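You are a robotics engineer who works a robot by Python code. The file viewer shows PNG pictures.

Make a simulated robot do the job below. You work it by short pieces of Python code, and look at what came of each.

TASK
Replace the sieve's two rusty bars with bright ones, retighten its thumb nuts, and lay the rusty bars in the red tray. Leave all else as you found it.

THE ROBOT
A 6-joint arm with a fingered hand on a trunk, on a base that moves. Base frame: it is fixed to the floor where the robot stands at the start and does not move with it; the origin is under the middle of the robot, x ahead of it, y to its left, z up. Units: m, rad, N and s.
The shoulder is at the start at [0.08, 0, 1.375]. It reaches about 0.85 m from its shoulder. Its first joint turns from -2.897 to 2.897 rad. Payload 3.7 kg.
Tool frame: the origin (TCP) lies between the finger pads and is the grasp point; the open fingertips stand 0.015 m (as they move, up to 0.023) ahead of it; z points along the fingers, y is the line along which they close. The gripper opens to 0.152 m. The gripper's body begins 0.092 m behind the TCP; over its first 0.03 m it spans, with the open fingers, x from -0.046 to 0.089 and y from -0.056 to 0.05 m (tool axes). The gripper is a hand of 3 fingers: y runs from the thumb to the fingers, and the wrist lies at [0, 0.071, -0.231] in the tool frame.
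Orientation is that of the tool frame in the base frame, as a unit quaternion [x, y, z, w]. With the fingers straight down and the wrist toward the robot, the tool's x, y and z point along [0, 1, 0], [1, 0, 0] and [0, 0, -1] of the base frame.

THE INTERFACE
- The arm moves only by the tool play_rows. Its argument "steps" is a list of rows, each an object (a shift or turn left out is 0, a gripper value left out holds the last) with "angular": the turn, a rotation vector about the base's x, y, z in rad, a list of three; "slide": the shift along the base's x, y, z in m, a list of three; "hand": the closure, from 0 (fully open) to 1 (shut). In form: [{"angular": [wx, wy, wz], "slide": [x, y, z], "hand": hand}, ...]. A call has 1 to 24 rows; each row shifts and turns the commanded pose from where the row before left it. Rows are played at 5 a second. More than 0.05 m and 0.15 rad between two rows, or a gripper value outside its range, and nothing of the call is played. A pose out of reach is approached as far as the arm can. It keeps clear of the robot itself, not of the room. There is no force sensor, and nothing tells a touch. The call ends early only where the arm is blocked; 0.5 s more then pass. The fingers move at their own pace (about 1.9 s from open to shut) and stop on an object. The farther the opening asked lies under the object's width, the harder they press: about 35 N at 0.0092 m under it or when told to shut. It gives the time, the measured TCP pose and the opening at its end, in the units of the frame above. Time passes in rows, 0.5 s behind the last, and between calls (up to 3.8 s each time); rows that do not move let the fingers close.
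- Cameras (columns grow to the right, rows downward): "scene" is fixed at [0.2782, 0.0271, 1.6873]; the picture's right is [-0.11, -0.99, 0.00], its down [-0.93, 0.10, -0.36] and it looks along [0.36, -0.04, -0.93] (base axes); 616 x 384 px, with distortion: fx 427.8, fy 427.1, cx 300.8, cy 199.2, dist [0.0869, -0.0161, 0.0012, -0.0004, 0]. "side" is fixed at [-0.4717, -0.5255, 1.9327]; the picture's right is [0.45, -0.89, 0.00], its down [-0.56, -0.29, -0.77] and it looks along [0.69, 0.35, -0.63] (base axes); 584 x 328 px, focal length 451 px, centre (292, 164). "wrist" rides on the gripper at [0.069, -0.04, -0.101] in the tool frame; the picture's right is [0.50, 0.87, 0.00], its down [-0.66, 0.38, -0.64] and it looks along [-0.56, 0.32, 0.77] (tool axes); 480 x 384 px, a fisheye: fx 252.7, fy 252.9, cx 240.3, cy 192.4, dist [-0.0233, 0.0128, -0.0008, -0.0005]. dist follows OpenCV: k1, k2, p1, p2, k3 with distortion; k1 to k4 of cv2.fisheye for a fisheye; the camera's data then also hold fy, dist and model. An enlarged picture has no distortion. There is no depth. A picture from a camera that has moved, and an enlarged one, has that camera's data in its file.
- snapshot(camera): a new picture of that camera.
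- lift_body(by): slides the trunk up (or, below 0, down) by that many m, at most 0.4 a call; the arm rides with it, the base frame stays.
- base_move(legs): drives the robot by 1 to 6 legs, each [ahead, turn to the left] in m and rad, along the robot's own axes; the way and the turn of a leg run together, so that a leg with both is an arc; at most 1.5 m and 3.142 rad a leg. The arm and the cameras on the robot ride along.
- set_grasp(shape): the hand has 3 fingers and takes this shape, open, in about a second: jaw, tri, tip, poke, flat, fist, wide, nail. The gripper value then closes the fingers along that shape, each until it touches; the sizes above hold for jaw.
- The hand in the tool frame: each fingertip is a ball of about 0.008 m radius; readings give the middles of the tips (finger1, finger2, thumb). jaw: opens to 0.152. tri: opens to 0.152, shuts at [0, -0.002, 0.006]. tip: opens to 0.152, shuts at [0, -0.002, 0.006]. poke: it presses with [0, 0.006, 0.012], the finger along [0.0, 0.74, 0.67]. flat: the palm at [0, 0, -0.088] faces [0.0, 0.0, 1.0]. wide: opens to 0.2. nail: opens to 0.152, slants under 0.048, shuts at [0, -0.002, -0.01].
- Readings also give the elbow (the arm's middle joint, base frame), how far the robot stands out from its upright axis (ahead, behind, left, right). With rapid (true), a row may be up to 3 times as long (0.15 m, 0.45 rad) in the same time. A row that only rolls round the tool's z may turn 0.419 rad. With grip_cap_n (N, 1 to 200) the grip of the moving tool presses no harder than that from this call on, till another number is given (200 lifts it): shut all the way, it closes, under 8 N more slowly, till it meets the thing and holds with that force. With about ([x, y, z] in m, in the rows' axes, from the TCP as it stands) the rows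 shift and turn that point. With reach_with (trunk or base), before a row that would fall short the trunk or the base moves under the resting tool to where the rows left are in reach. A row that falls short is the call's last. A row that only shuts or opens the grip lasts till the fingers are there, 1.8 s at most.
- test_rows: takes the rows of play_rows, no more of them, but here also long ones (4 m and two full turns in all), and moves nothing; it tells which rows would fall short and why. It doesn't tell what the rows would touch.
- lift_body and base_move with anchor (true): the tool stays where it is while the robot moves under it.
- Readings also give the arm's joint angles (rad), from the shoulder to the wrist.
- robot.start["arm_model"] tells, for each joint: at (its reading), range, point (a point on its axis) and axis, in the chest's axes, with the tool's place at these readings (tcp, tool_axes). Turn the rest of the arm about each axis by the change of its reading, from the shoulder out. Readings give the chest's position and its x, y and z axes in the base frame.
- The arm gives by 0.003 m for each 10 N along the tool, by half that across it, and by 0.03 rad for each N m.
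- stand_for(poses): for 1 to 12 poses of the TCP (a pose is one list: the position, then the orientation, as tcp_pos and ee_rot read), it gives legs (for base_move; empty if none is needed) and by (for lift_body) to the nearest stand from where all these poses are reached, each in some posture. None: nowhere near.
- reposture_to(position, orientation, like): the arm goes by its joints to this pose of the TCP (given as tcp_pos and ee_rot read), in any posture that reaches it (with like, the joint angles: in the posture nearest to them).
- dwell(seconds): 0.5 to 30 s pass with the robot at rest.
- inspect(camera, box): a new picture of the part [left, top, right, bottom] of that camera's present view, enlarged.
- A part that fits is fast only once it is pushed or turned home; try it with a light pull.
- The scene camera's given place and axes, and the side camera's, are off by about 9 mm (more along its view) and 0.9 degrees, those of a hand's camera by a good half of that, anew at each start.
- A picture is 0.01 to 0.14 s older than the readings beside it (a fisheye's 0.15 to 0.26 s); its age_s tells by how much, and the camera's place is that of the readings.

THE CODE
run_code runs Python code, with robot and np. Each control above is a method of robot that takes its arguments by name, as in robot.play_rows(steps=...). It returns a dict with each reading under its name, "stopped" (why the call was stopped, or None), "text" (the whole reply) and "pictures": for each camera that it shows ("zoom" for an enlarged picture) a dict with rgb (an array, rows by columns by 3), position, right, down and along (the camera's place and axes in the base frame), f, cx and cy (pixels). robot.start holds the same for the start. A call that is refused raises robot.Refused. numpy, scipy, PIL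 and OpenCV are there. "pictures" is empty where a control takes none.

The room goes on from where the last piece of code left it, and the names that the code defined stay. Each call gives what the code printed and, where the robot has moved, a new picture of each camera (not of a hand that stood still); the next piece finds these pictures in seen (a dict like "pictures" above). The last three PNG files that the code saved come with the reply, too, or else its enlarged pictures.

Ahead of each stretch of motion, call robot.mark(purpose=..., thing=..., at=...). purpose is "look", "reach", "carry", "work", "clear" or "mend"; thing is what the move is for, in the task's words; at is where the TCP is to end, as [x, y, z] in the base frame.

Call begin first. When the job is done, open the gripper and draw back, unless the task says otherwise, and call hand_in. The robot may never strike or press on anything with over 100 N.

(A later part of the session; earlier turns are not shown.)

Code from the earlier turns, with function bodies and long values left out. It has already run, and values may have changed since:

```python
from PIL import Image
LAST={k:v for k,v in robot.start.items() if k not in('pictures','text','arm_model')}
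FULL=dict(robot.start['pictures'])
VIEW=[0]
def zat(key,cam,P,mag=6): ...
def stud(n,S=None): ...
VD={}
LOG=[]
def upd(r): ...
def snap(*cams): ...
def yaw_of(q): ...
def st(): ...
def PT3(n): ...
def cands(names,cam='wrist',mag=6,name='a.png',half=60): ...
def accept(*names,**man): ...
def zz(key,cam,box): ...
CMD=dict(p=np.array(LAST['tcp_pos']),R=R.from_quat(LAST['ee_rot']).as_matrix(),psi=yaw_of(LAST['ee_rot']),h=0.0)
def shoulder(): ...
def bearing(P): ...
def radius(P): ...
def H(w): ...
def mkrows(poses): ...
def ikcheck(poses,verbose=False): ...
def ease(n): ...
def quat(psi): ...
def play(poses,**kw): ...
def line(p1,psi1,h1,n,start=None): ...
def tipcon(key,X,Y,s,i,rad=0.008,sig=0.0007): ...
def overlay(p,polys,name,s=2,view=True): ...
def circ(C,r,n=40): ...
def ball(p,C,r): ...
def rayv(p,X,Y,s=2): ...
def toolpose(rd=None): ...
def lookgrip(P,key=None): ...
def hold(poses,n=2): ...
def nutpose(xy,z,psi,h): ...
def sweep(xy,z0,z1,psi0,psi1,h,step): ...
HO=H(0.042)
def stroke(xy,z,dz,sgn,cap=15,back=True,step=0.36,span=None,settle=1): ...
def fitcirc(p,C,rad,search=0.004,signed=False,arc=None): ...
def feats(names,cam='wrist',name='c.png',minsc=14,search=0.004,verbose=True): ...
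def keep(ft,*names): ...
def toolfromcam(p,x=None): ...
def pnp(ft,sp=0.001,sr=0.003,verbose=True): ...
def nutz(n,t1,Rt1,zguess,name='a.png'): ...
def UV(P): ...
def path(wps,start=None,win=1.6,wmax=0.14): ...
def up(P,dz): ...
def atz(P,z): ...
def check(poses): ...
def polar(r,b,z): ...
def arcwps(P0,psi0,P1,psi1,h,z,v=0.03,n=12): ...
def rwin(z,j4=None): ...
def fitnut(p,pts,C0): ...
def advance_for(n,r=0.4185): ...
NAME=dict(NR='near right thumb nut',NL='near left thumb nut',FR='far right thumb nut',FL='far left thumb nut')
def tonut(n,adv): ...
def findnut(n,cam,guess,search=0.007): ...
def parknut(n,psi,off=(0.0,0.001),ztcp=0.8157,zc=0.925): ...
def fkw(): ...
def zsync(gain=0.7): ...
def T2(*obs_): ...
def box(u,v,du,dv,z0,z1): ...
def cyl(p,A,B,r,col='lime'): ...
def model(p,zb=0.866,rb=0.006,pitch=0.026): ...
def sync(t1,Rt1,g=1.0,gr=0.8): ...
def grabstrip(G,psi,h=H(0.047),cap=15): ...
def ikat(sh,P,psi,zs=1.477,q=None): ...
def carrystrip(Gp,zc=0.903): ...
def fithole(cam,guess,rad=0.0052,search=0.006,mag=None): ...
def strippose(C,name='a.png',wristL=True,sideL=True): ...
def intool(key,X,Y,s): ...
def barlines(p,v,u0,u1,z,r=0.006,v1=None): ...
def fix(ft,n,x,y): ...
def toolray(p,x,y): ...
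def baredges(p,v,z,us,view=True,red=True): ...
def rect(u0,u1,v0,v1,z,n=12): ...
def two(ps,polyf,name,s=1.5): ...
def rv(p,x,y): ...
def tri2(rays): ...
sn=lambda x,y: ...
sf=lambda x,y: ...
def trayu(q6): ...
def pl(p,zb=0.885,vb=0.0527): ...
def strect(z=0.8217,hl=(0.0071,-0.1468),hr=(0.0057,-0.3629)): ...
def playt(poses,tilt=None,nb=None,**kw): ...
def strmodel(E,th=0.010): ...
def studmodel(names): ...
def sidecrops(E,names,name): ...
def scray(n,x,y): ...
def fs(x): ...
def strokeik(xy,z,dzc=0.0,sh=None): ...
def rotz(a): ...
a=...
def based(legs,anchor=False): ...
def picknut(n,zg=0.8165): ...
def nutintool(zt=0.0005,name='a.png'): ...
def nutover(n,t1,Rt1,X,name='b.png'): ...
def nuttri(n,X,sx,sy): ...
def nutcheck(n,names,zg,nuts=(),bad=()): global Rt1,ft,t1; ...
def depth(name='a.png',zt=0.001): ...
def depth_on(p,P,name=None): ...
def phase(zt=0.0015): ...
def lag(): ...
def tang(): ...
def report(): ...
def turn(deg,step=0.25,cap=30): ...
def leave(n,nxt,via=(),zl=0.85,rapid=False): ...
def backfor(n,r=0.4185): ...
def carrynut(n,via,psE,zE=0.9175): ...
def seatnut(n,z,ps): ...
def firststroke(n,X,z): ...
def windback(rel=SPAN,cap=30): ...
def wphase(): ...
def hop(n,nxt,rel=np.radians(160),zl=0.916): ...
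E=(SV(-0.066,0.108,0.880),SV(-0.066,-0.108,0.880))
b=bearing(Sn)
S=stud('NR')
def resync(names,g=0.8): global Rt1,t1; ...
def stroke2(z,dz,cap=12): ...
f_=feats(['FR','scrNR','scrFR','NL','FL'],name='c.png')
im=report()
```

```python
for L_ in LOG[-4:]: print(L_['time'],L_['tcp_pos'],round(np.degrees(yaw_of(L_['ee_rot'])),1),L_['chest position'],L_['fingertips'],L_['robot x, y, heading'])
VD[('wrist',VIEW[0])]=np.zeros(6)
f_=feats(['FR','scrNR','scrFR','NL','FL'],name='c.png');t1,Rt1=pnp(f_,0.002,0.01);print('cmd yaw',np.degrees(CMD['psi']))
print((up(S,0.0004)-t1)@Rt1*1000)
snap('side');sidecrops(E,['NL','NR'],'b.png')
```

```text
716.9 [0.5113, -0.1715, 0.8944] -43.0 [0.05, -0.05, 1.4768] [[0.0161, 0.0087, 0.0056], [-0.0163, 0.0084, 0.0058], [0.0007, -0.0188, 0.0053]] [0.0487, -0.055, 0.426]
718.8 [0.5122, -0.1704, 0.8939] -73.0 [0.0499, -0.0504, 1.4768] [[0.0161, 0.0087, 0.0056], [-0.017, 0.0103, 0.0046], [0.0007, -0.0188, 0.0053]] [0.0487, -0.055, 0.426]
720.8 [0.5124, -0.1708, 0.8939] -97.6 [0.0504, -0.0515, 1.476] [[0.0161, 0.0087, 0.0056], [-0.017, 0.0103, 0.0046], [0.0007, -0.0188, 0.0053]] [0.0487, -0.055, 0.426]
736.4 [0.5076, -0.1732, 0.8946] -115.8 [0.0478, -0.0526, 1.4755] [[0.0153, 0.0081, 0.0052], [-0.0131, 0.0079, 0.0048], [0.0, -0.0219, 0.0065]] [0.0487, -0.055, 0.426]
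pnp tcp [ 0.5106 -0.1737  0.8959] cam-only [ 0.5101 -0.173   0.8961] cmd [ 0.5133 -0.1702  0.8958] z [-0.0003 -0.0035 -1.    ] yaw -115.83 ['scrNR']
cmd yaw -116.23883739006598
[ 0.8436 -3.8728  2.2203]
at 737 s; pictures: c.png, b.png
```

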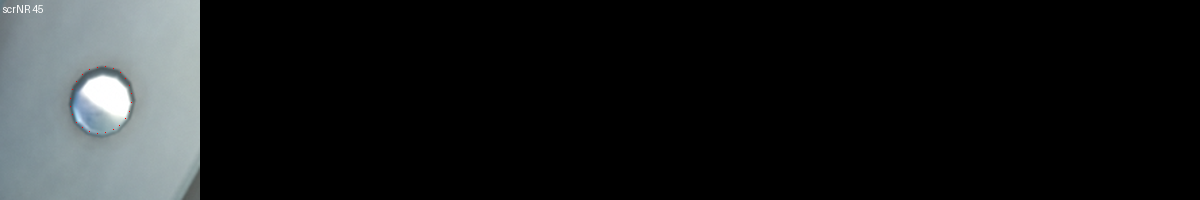

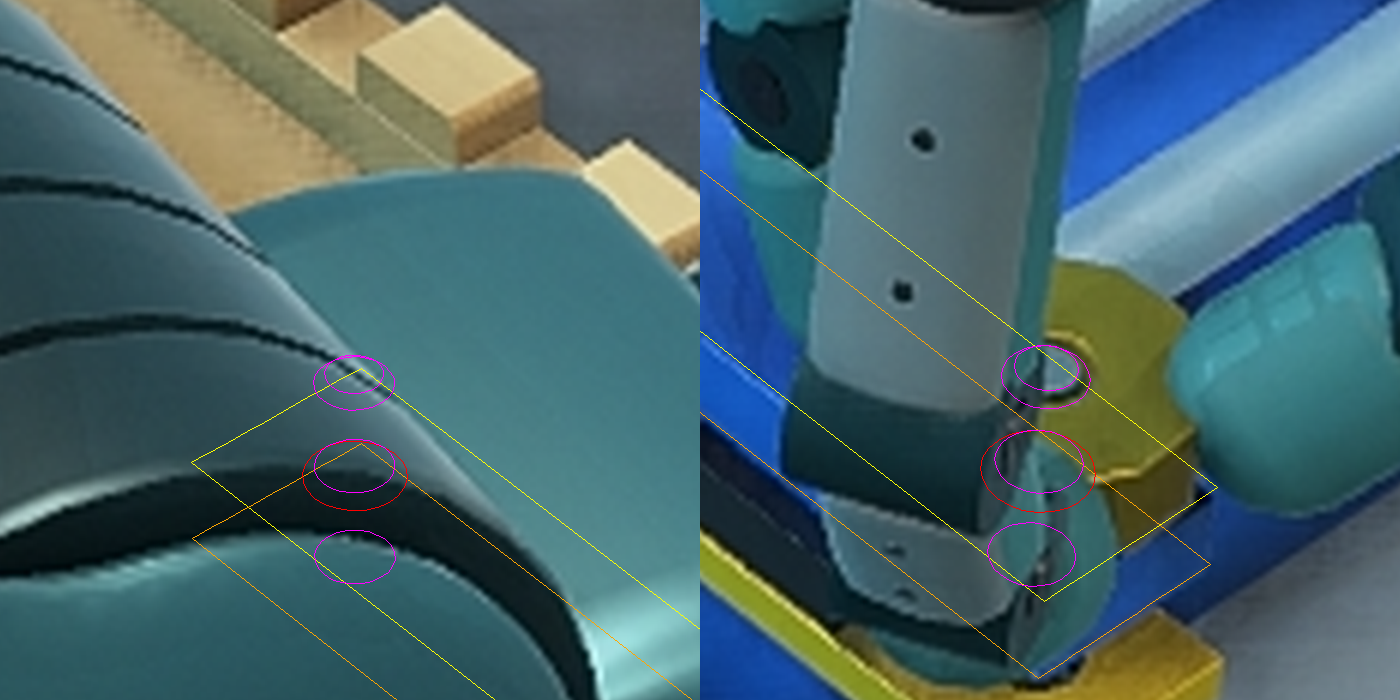

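```python
ZN=0.8958
hop('NR','NL',rel=np.radians(167),zl=0.914)
snap('wrist','side');VD[('wrist',VIEW[0])]=np.zeros(6)
ft=feats(['NL','FL','scrNL','scrFL','rack1','rack2','rack3','rack4'])
sidecrops(E,['NL','NR'],'b.png')
```

```text
26 [[-0.066, -0.108, 0.899], [-0.066, -0.107, 0.909], [-0.063, -0.103, 0.917], [-0.058, -0.094, 0.92], [-0.054, -0.084, 0.922], [-0.051, -0.074, 0.922], [-0.051, -0.064, 0.922], [-0.051, -0.055, 0.922], [-0.053, -0.045, 0.922], [-0.055, -0.036, 0.922], [-0.057, -0.026, 0.922], [-0.059, -0.017, 0.922], [-0.061, -0.007, 0.922], [-0.062, 0.003, 0.922], [-0.062, 0.013, 0.922], [-0.061, 0.024, 0.922], [-0.058, 0.035, 0.922], [-0.057, 0.047, 0.922], [-0.057, 0.058, 0.922], [-0.058, 0.068, 0.922], [-0.06, 0.079, 0.922], [-0.062, 0.089, 0.922], [-0.064, 0.1, 0.922], [-0.066, 0.107, 0.92], [-0.066, 0.108, 0.916], [-0.066, 0.108, 0.914]]
t 744.6 tcp [0.5947, 0.0271, 0.9138] yaw 172.5 z [-0.0045 -0.004  -1.    ] w 0.0432 
  tips [[0.0253, 0.0151, 0.0061], [-0.0255, 0.0154, 0.0058], [0.0004, -0.0298, 0.0055]] q [0.29, 0.332, 0.0, 1.295, -0.211, -0.96, -2.817] chest [0.0486, -0.0512, 1.4768]
at 745 s; pictures: scene, wrist, side, c.png, b.png
```

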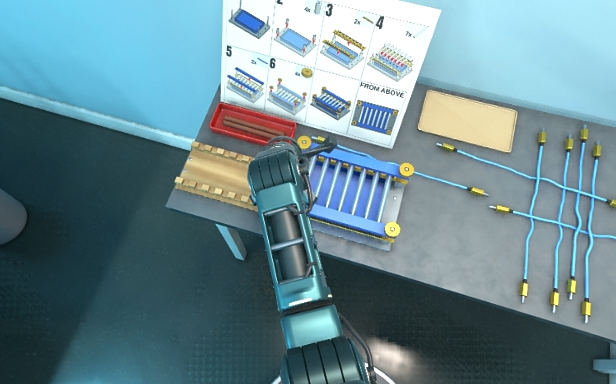

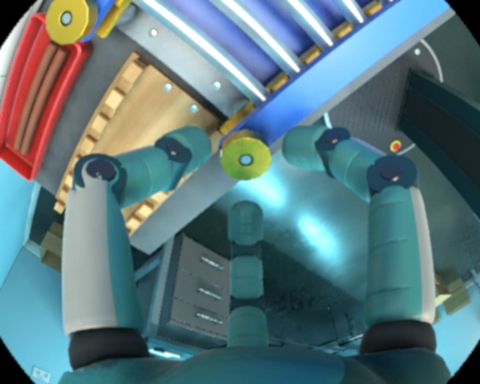

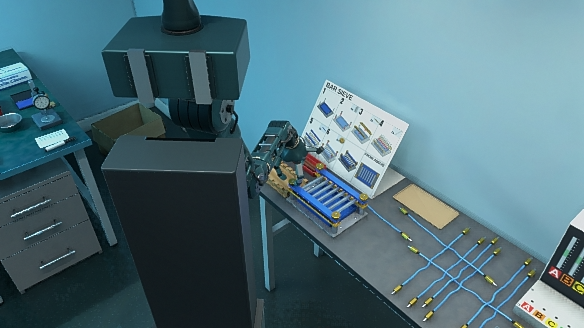

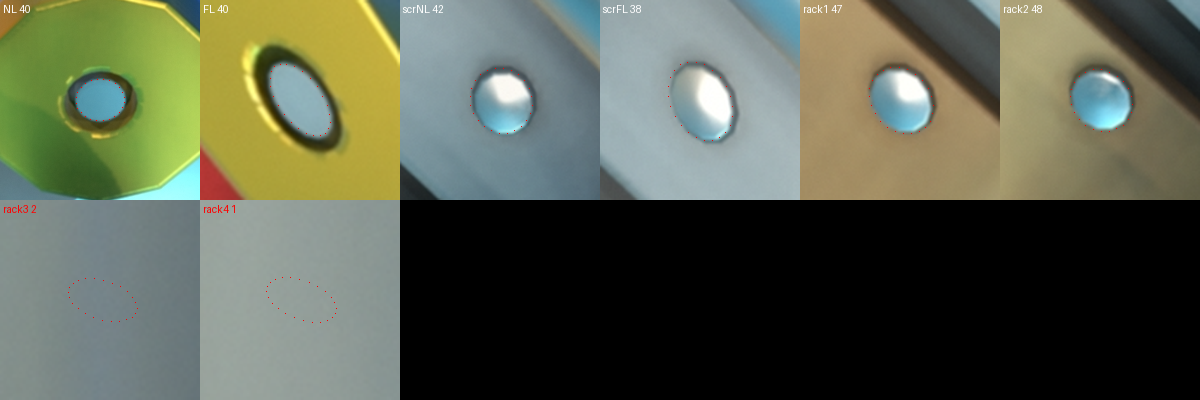

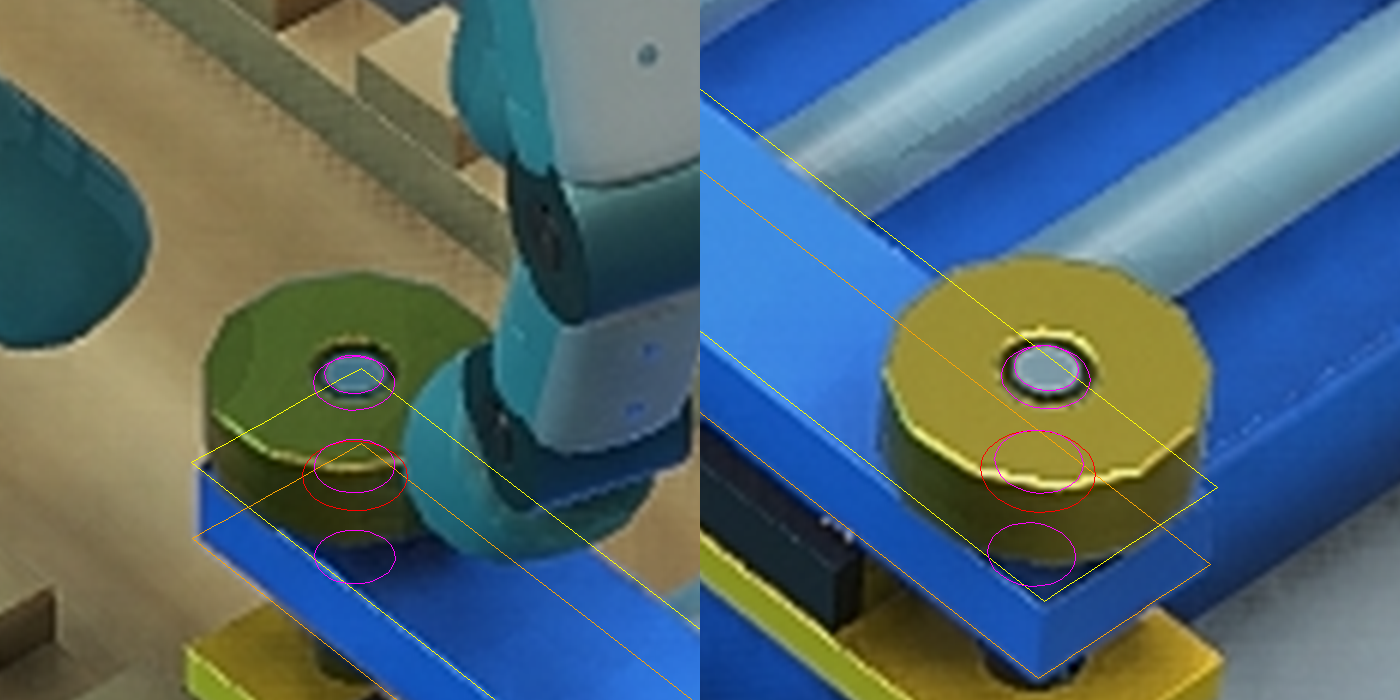

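```python
t1,Rt1=pnp(ft,0.002,0.004);sync(t1,Rt1,1.0,0.6)
S=stud('NL');ZN=0.8954;ps=CMD['psi'];G=nutpose(S,ZN,ps,HO)[0]
poses=path([(atz(G,0.906),ps,HO,0.008),(G,ps,HO,0.007)],win=1.2)+[(G,ps,1.0),(G,ps,1.0)]
check(poses+sweep(S[:2],ZN,ZN,ps,ps-np.radians(85),1.0,0.2));play(poses,grip_cap_n=40)
im0=report();print(wphase(),LAST['fingertips'])
robot.mark(purpose='work',thing=NAME['NL'],at=[float(x) for x in atz(S,ZN)])
turn(60,0.16,cap=40);im=report();Image.fromarray(np.hstack([im0,im])).save('a.png');print(wphase(),LAST['tcp_pos'])
```

```text
pnp tcp [0.5961 0.0272 0.9138] cam-only [0.595  0.028  0.9142] cmd [0.5965 0.0288 0.914 ] z [-0.0082 -0.0025 -1.    ] yaw 172.58 ['NL', 'FL', 'scrNL', 'scrFL', 'rack1', 'rack2']
sync rot mrad [-2.4787  8.2189 -4.5262]
nut top above stud top mm 0.73 score 34
  rel 167 lag 0.35 tips turned [ 0.2 -0.4 -0.3] phase 0.0 w 0.0254
23.2 [[0.0184, 0.0107, 0.0052], [-0.0169, 0.0099, 0.0051], [-0.0001, -0.0168, 0.0042]]
nut top above stud top mm 0.71 score 34
  rel 107 lag 0.48 tips turned [ 0.2 -0.4 -0.3] phase 0.0 w 0.0254
23.3 [0.5942, 0.0261, 0.8948]
at 750 s; pictures: scene, wrist, side, a.png
```

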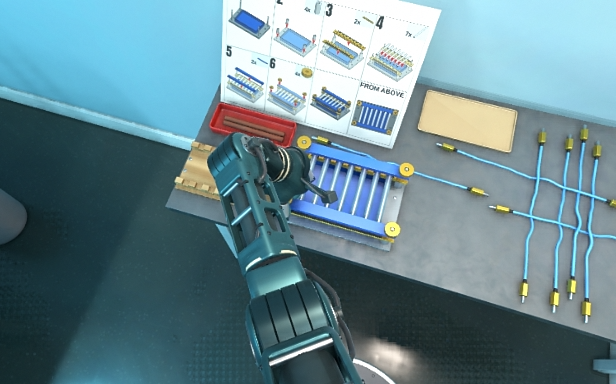

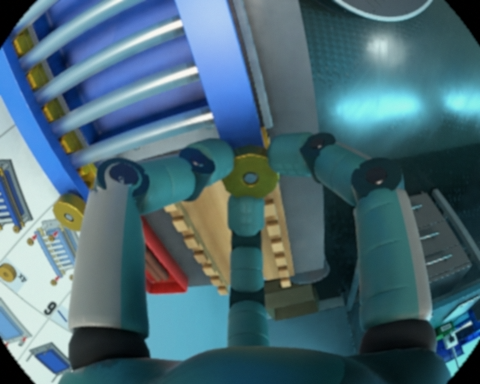

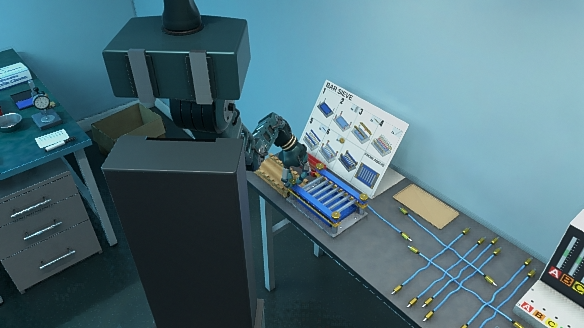

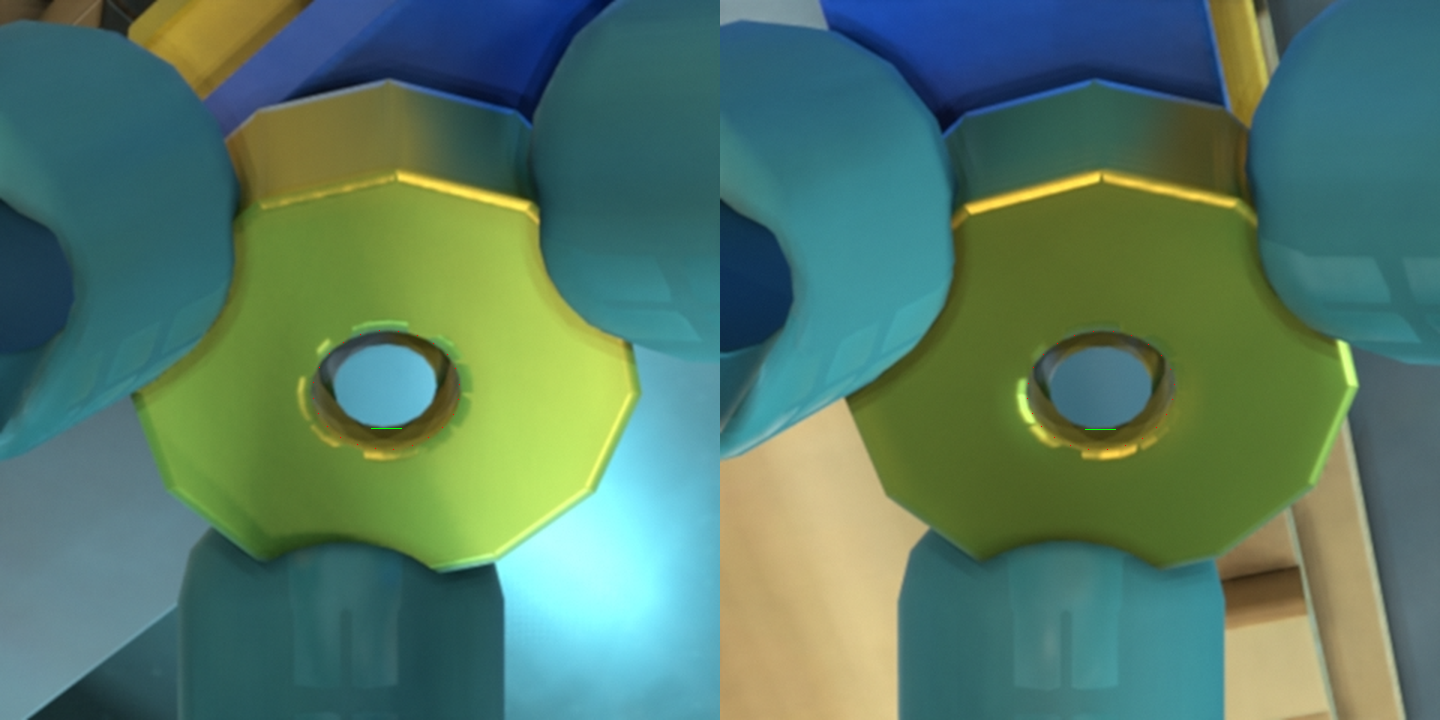

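```python
turn(25,0.11,cap=40);im=report();Image.fromarray(im).save('a.png');print(wphase(),LAST['tcp_pos'],LAST['joint angles'],LAST['chest position'])
```

```text
nut top above stud top mm 0.41 score 27
  rel 82 lag 0.44 tips turned [ 0.2  1.2 -2.4] phase 17.5 w 0.0262
10.8 [0.5969, 0.029, 0.8941] [0.18, 0.754, 0.0, 0.452, -0.679, -1.461, -1.129] [0.0493, -0.0518, 1.4757]
at 752 s; pictures: scene, wrist, side, a.png
```

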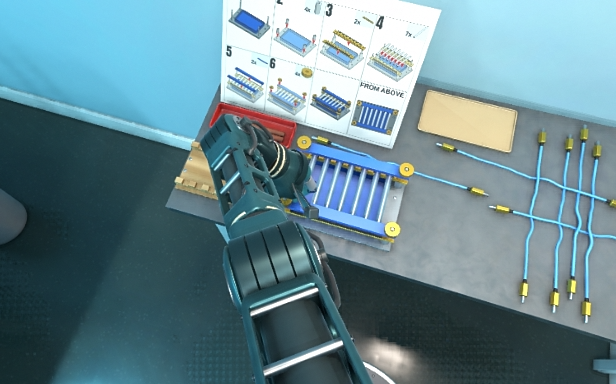

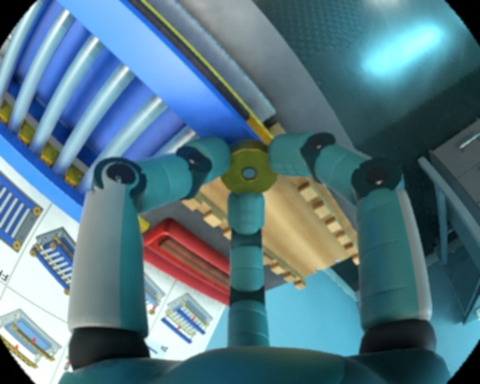

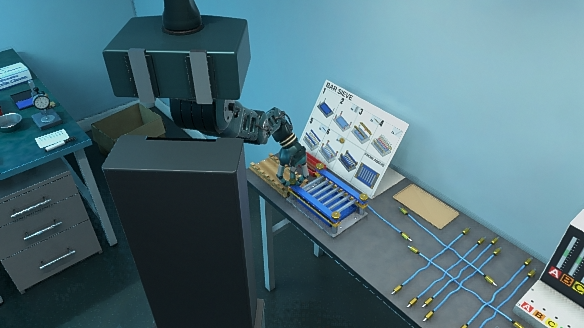

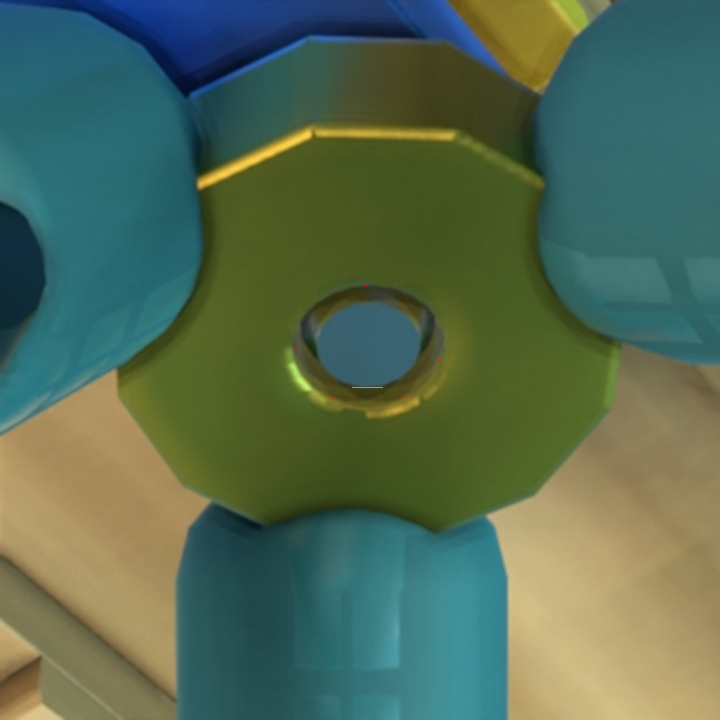

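```python
VD[('wrist',VIEW[0])]=np.zeros(6);f_=feats(['scrNL','rack1','rack2','FL','FR','NR'],name='c.png');t1,Rt1=pnp(f_,0.002,0.006)
print(list(f_),(up(S,0.0004)-t1)@Rt1*1000)
```

```text
pnp tcp [0.621  0.0396 0.8601] cam-only [0.5977 0.0295 0.8953] cmd [0.5959 0.0284 0.8954] z [-0.0073 -0.0074 -0.9999] yaw 87.78 ['rack1', 'rack2']
['rack1', 'rack2'] [ 24.8652 -11.9146 -33.2852]
at 752 s; pictures: c.png
```

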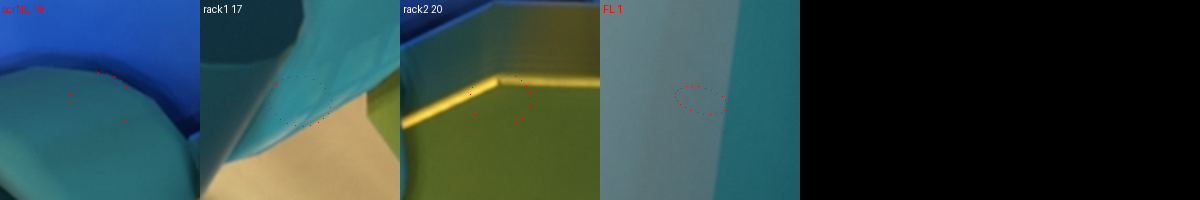

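```python
VD[('wrist',VIEW[0])]=np.zeros(6)
rel=CMD['psi']-bearing(S)+np.radians(62)
windback(rel=rel,cap=40);play([(CMD['p'].copy(),CMD['psi'],1.0)],grip_cap_n=40)
im0=report();print(wphase(),LAST['fingertips'],LAST['tcp_pos'])
turn(25,0.11,cap=40);im=report();Image.fromarray(np.hstack([im0,im])).save('a.png');print(wphase(),LAST['tcp_pos'])
```

```text
nut top above stud top mm 0.58 score 40
  rel 144 lag -0.09 tips turned [0.2 0.3 1.6] phase 18.5 w 0.0248
11.2 [[0.0184, 0.0107, 0.0052], [-0.0172, 0.0098, 0.005], [0.0005, -0.0176, 0.0053]] [0.5962, 0.0261, 0.8942]
nut top above stud top mm 0.53 score 37
  rel 119 lag 0.69 tips turned [0.2 0.3 1.6] phase 16.0 w 0.0257
19.5 [0.5954, 0.0256, 0.8941]
at 758 s; pictures: scene, wrist, side, a.png
```

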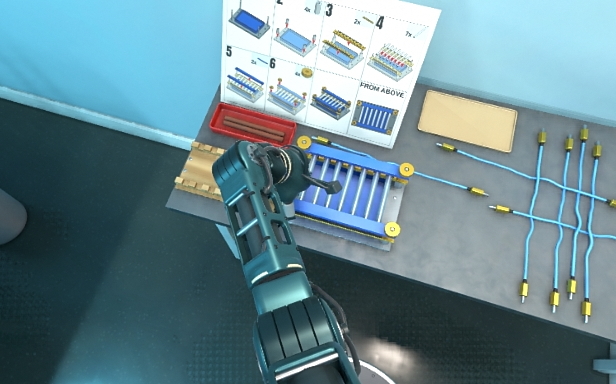

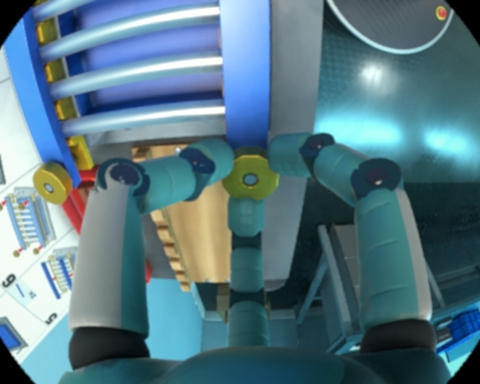

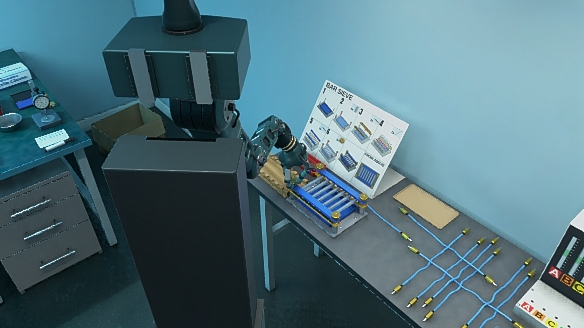

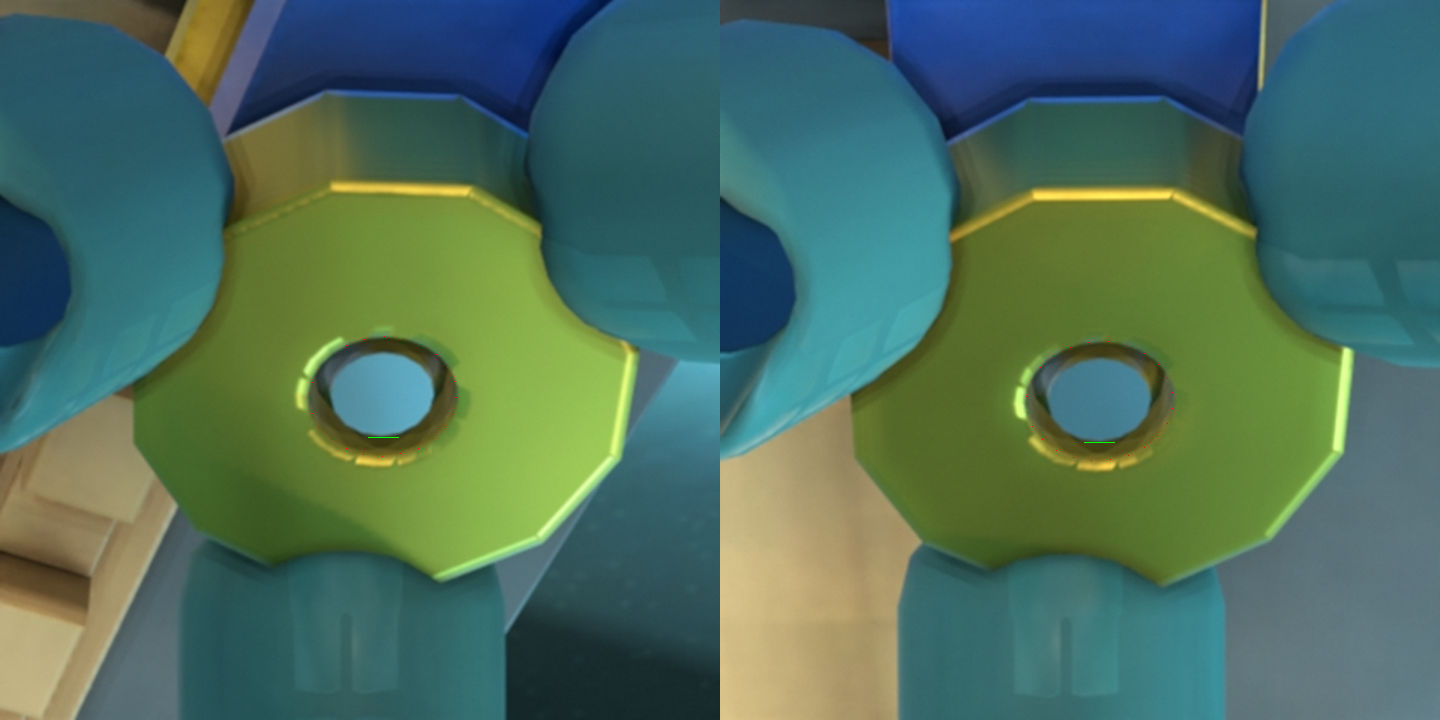

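```python
turn(20,0.1,cap=40);im=report();Image.fromarray(im).save('a.png');print(wphase(),LAST['tcp_pos'])
```

```text
nut top above stud top mm 0.34 score 30
  rel 99 lag 0.68 tips turned [ 0.2 -2.4 -1.8] phase 28.5 w 0.0258
17.0 [0.5964, 0.0295, 0.8937]
at 759 s; pictures: scene, wrist, side, a.png
```

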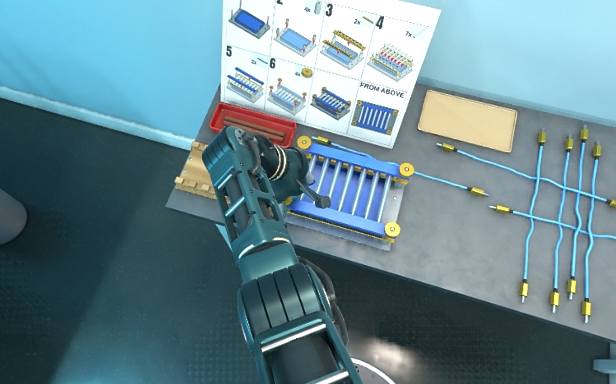

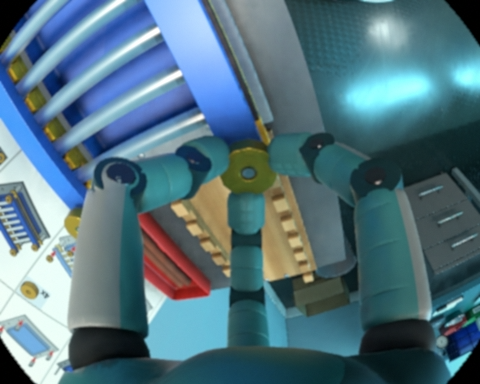

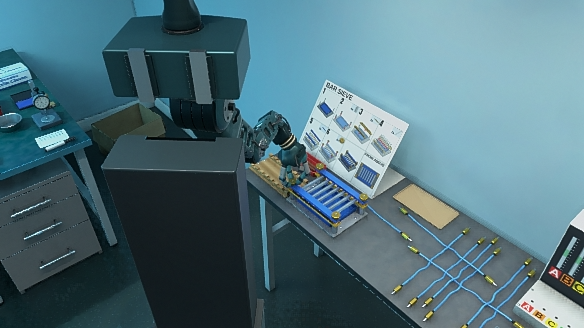

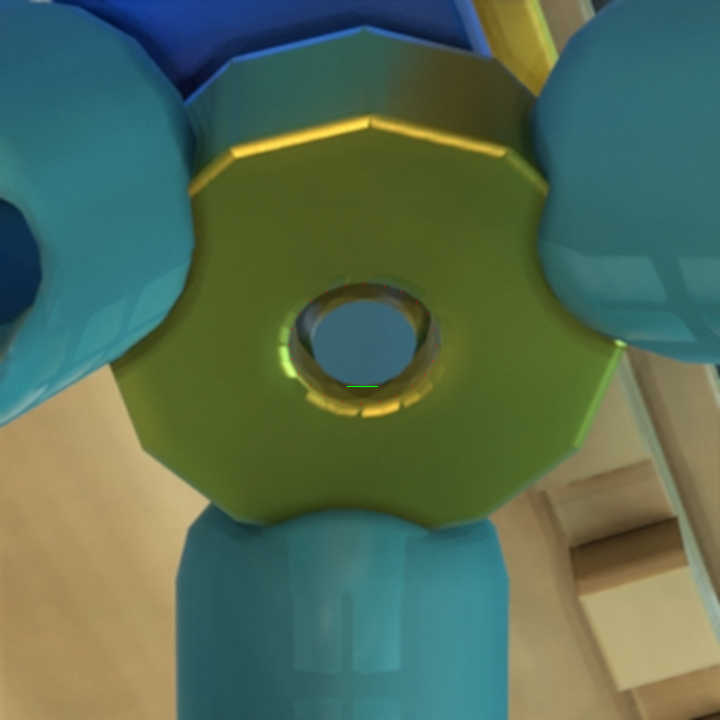

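```python
P0=CMD['p'].copy();ps0=CMD['psi'];Ef=np.array([0.39,-0.02,1.03])
robot.mark(purpose='clear',thing='sieve and its thumb nuts',at=[float(x) for x in Ef])
p1=[(P0,ps0,HO)]
p2=path([(atz(P0,0.912),ps0,HO,0.009),(atz(P0+(Ef-P0)*0.1,0.95),ps0,0.6,0.022),(atz(P0+(Ef-P0)*0.55,1.005),ps0,0.25,0.032),(Ef,ps0,0.0,0.03)],start=p1[0],win=2.0)
check(p1+p2);print(len(p2));play(hold(p1+p2,2),grip_cap_n=40);st()
snap('scene','side','wrist')
a=robot.inspect(camera='scene',box=[165,85,435,255])['pictures']['zoom']['rgb'];Image.fromarray(np.asarray(a).astype(np.uint8)).resize((1232,776),Image.LANCZOS).save('a.png')
b=robot.inspect(camera='side',box=[240,135,390,245])['pictures']['zoom']['rgb'];print(np.asarray(b).shape);Image.fromarray(np.asarray(b).astype(np.uint8)).resize((1168,int(1168*np.asarray(b).shape[0]/np.asarray(b).shape[1])),Image.LANCZOS).save('b.png')
```

```text
11 [ 0.4171 -0.0136  1.0227] 105 [ 0.1664  0.0444  0.      2.1236 -0.7923 -2.0148 -1.9827] 0.0 BAD
12 [ 0.3972 -0.0183  1.0281] 105 [ 0.1642 -0.0044  0.      2.2039 -0.804  -2.0381 -2.0065] 0.0 BAD
13 [ 0.39 -0.02  1.03] 105 [ 0.1634 -0.022   0.      2.2321 -0.8082 -2.0459 -2.0145] 0.0 BAD
Traceback (most recent call last):
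  File "code225", line 5, in <module>
    check(p1+p2);print(len(p2));play(hold(p1+p2,2),grip_cap_n=40);st()
    ~~~~~^^^^^^^
  File "code37", line 19, in check
    bad=ikcheck(poses); assert bad==0,'ik'
                               ^^^^^^
AssertionError: ik
at 759 s; pictures: none, as the robot has not moved
```

```python
P0=CMD['p'].copy();ps0=CMD['psi'];Ef=np.array([0.40,-0.02,1.0]);psf=ps0+np.radians(15)
p1=[(P0,ps0,HO)]
p2=path([(atz(P0,0.912),ps0,HO,0.009),(atz(P0+(Ef-P0)*0.1,0.95),ps0+(psf-ps0)*0.15,0.6,0.022),(atz(P0+(Ef-P0)*0.55,0.988),ps0+(psf-ps0)*0.6,0.25,0.032),(Ef,psf,0.0,0.03)],start=p1[0],win=2.0)
check(p1+p2);print(len(p2))
robot.mark(purpose='clear',thing='sieve and its thumb nuts',at=[float(x) for x in Ef])
play(hold(p1+p2,2),grip_cap_n=40);st()
snap('scene','side','wrist')
a=np.asarray(robot.inspect(camera='scene',box=[165,85,435,255])['pictures']['zoom']['rgb']);Image.fromarray(a.astype(np.uint8)).resize((1232,int(1232*a.shape[0]/a.shape[1])),Image.LANCZOS).save('a.png')
b=np.asarray(robot.inspect(camera='side',box=[240,135,390,245])['pictures']['zoom']['rgb']);Image.fromarray(b.astype(np.uint8)).resize((1168,int(1168*b.shape[0]/b.shape[1])),Image.LANCZOS).save('b.png')
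```

```text
12
t 763.6 tcp [0.4005, -0.019, 0.9982] yaw 119.9 z [ 0.0005 -0.0019 -1.    ] w 0.1493 
  tips [[0.0727, 0.042, 0.0057], [-0.0729, 0.0419, 0.0055], [-0.0002, -0.0837, 0.0073]] q [0.18, -0.091, 0.0, 2.169, -0.689, -1.792, -2.107] chest [0.0487, -0.0508, 1.4756]
at 764 s; pictures: scene, wrist, side, a.png, b.png
```

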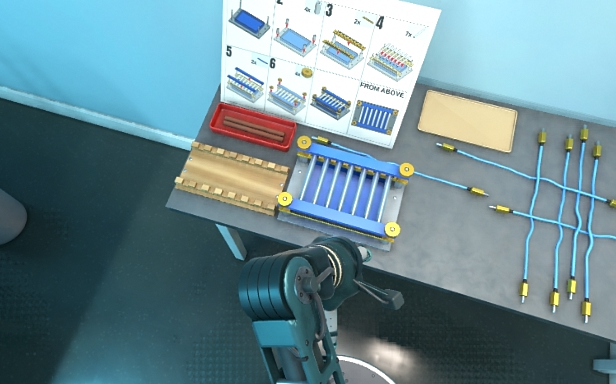

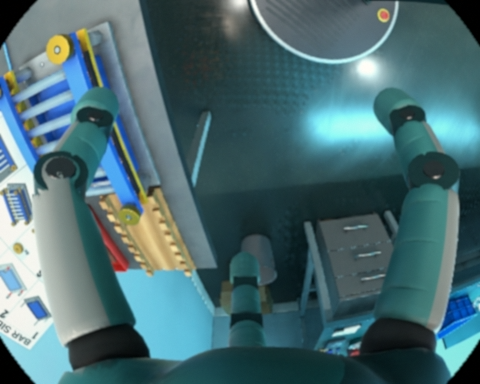

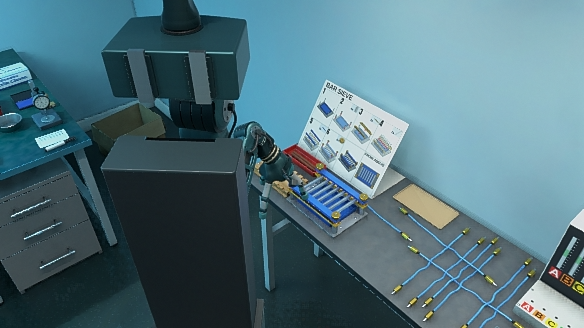

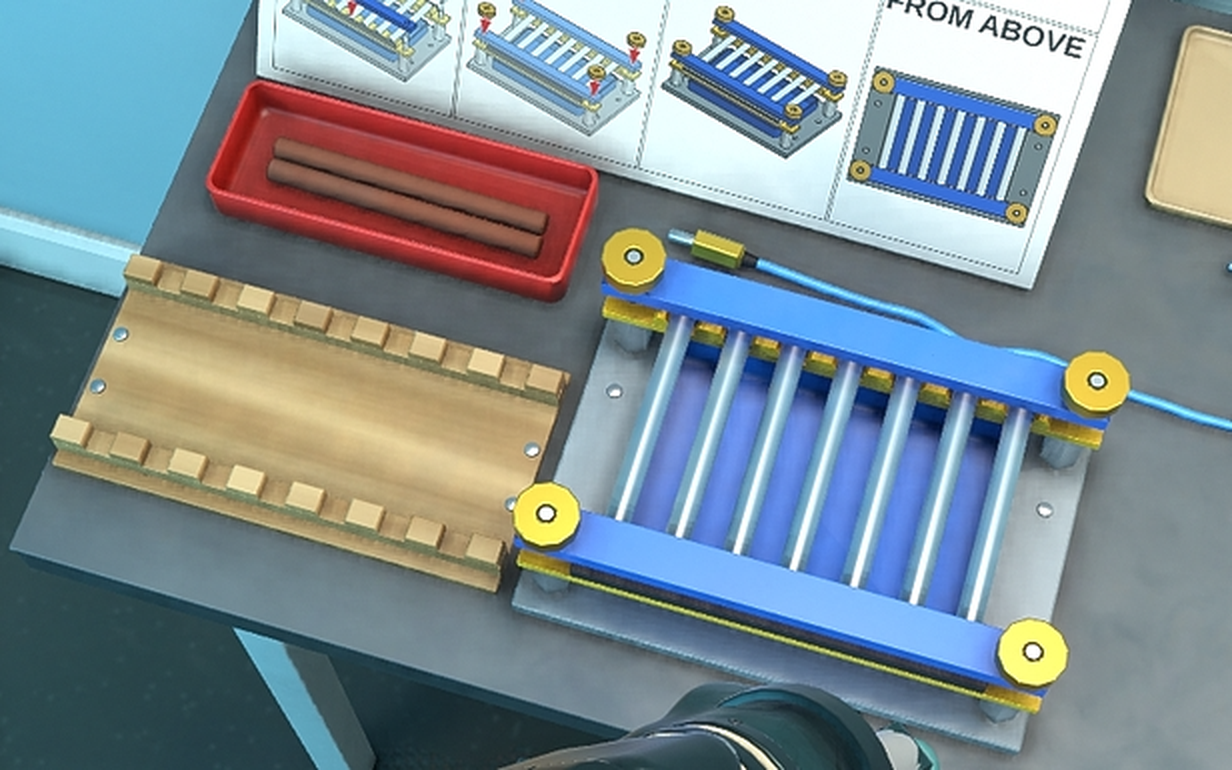

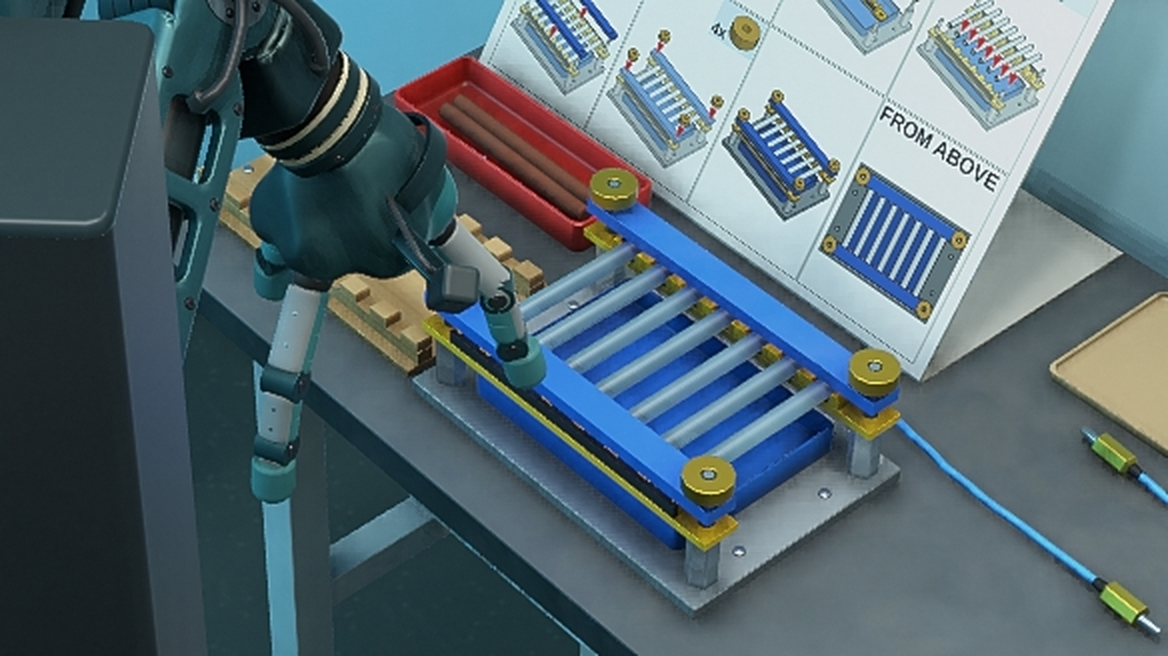

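```python
s0=np.asarray(robot.start['pictures']['scene']['rgb']).astype(np.uint8);s1=np.asarray(FULL['scene']['rgb']).astype(np.uint8)
df=np.clip(np.abs(s0.astype(int)-s1.astype(int)).sum(2)*1.5,0,255).astype(np.uint8)
Image.fromarray(np.vstack([np.hstack([s0,s1]),np.hstack([np.dstack([df]*3),(s0//2+s1//2)])])).save('a.png')
d0=np.asarray(robot.start['pictures']['side']['rgb']).astype(np.uint8);d1=np.asarray(FULL['side']['rgb']).astype(np.uint8)
df=np.clip(np.abs(d0.astype(int)-d1.astype(int)).sum(2)*1.5,0,255).astype(np.uint8)
Image.fromarray(np.vstack([np.hstack([d0,d1]),np.hstack([np.dstack([df]*3),(d0//2+d1//2)])])).save('b.png')
ims=[]
for n in ('FL','FR','NR','NL'):
    p=zat('fin'+n,'side' if n!='NL' else 'wrist',up(stud(n),-0.008),6);im=Image.fromarray(np.asarray(p['rgb']).astype(np.uint8));w,h=im.size;k=70 if n!='NL' else 110
    ims.append(np.asarray(im.crop((w//2-k,h//2-k,w//2+k,h//2+k)).resize((400,400),Image.LANCZOS)))
Image.fromarray(np.hstack(ims)).save('c.png')
```

```text
at 764 s; pictures: a.png, b.png, c.png
```

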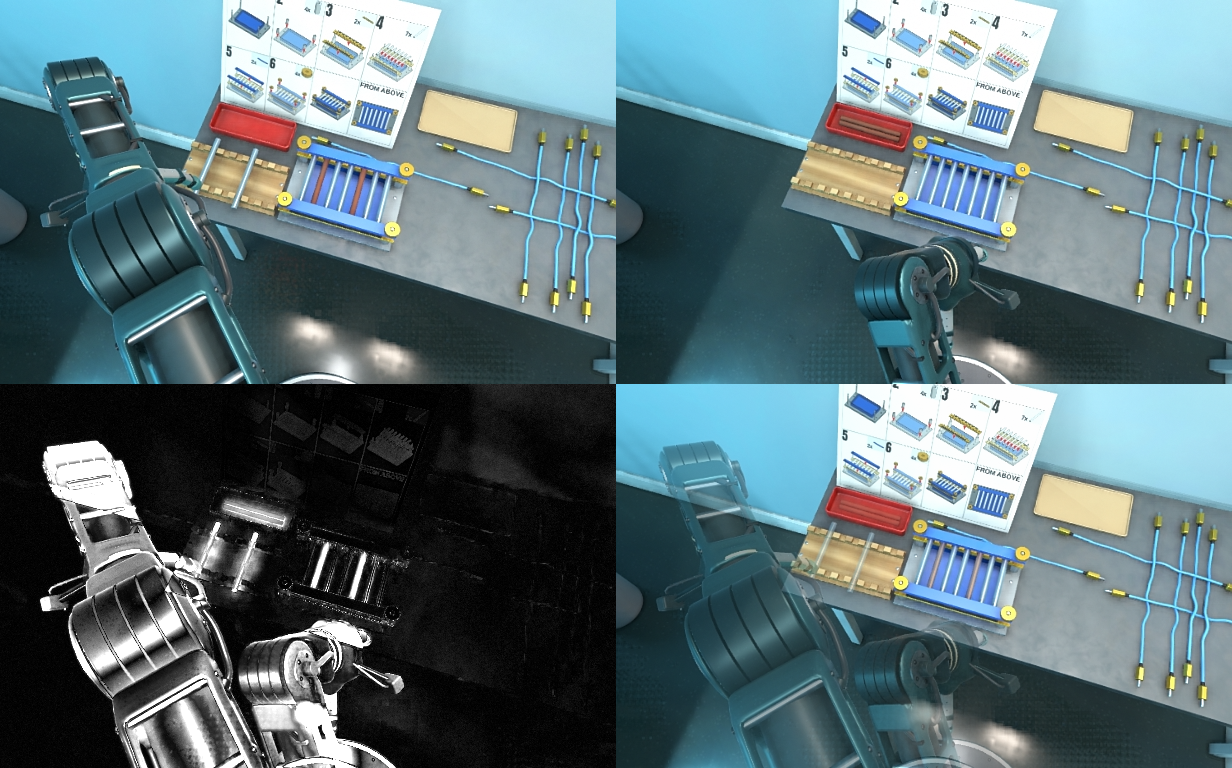

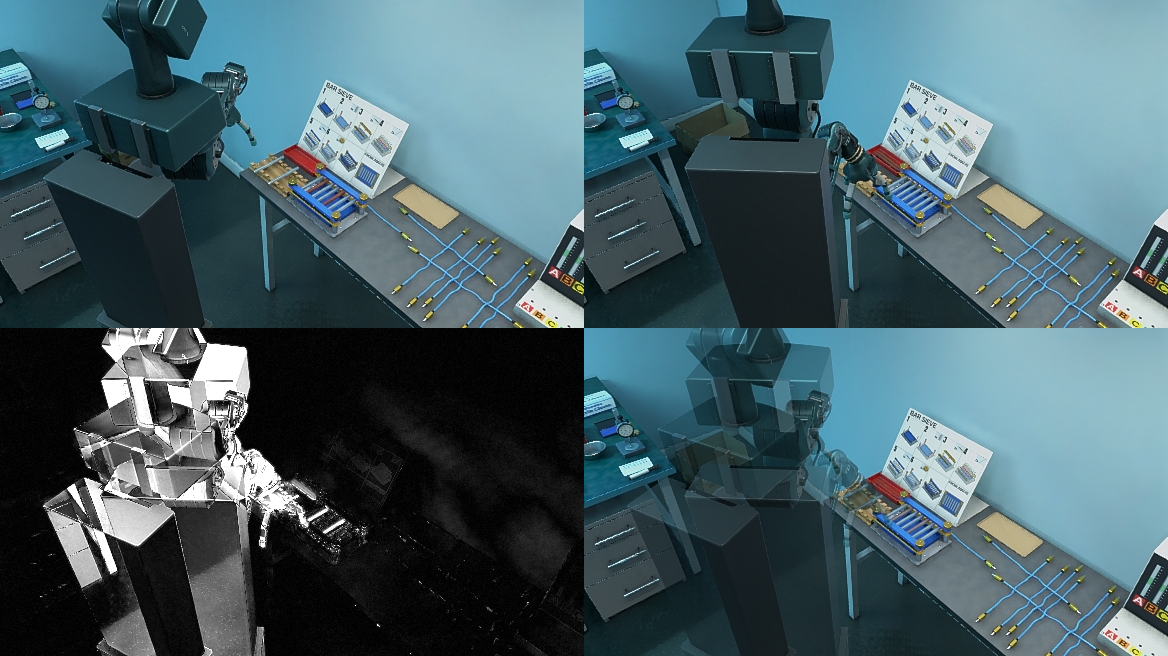

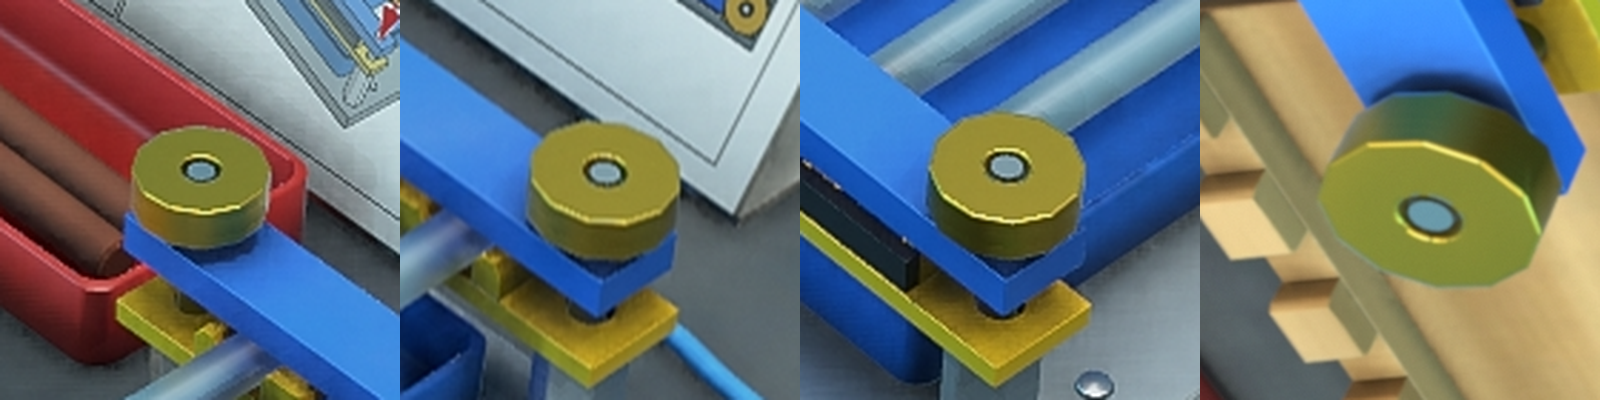

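Request:
hand_in()

```text
Handed in.
```

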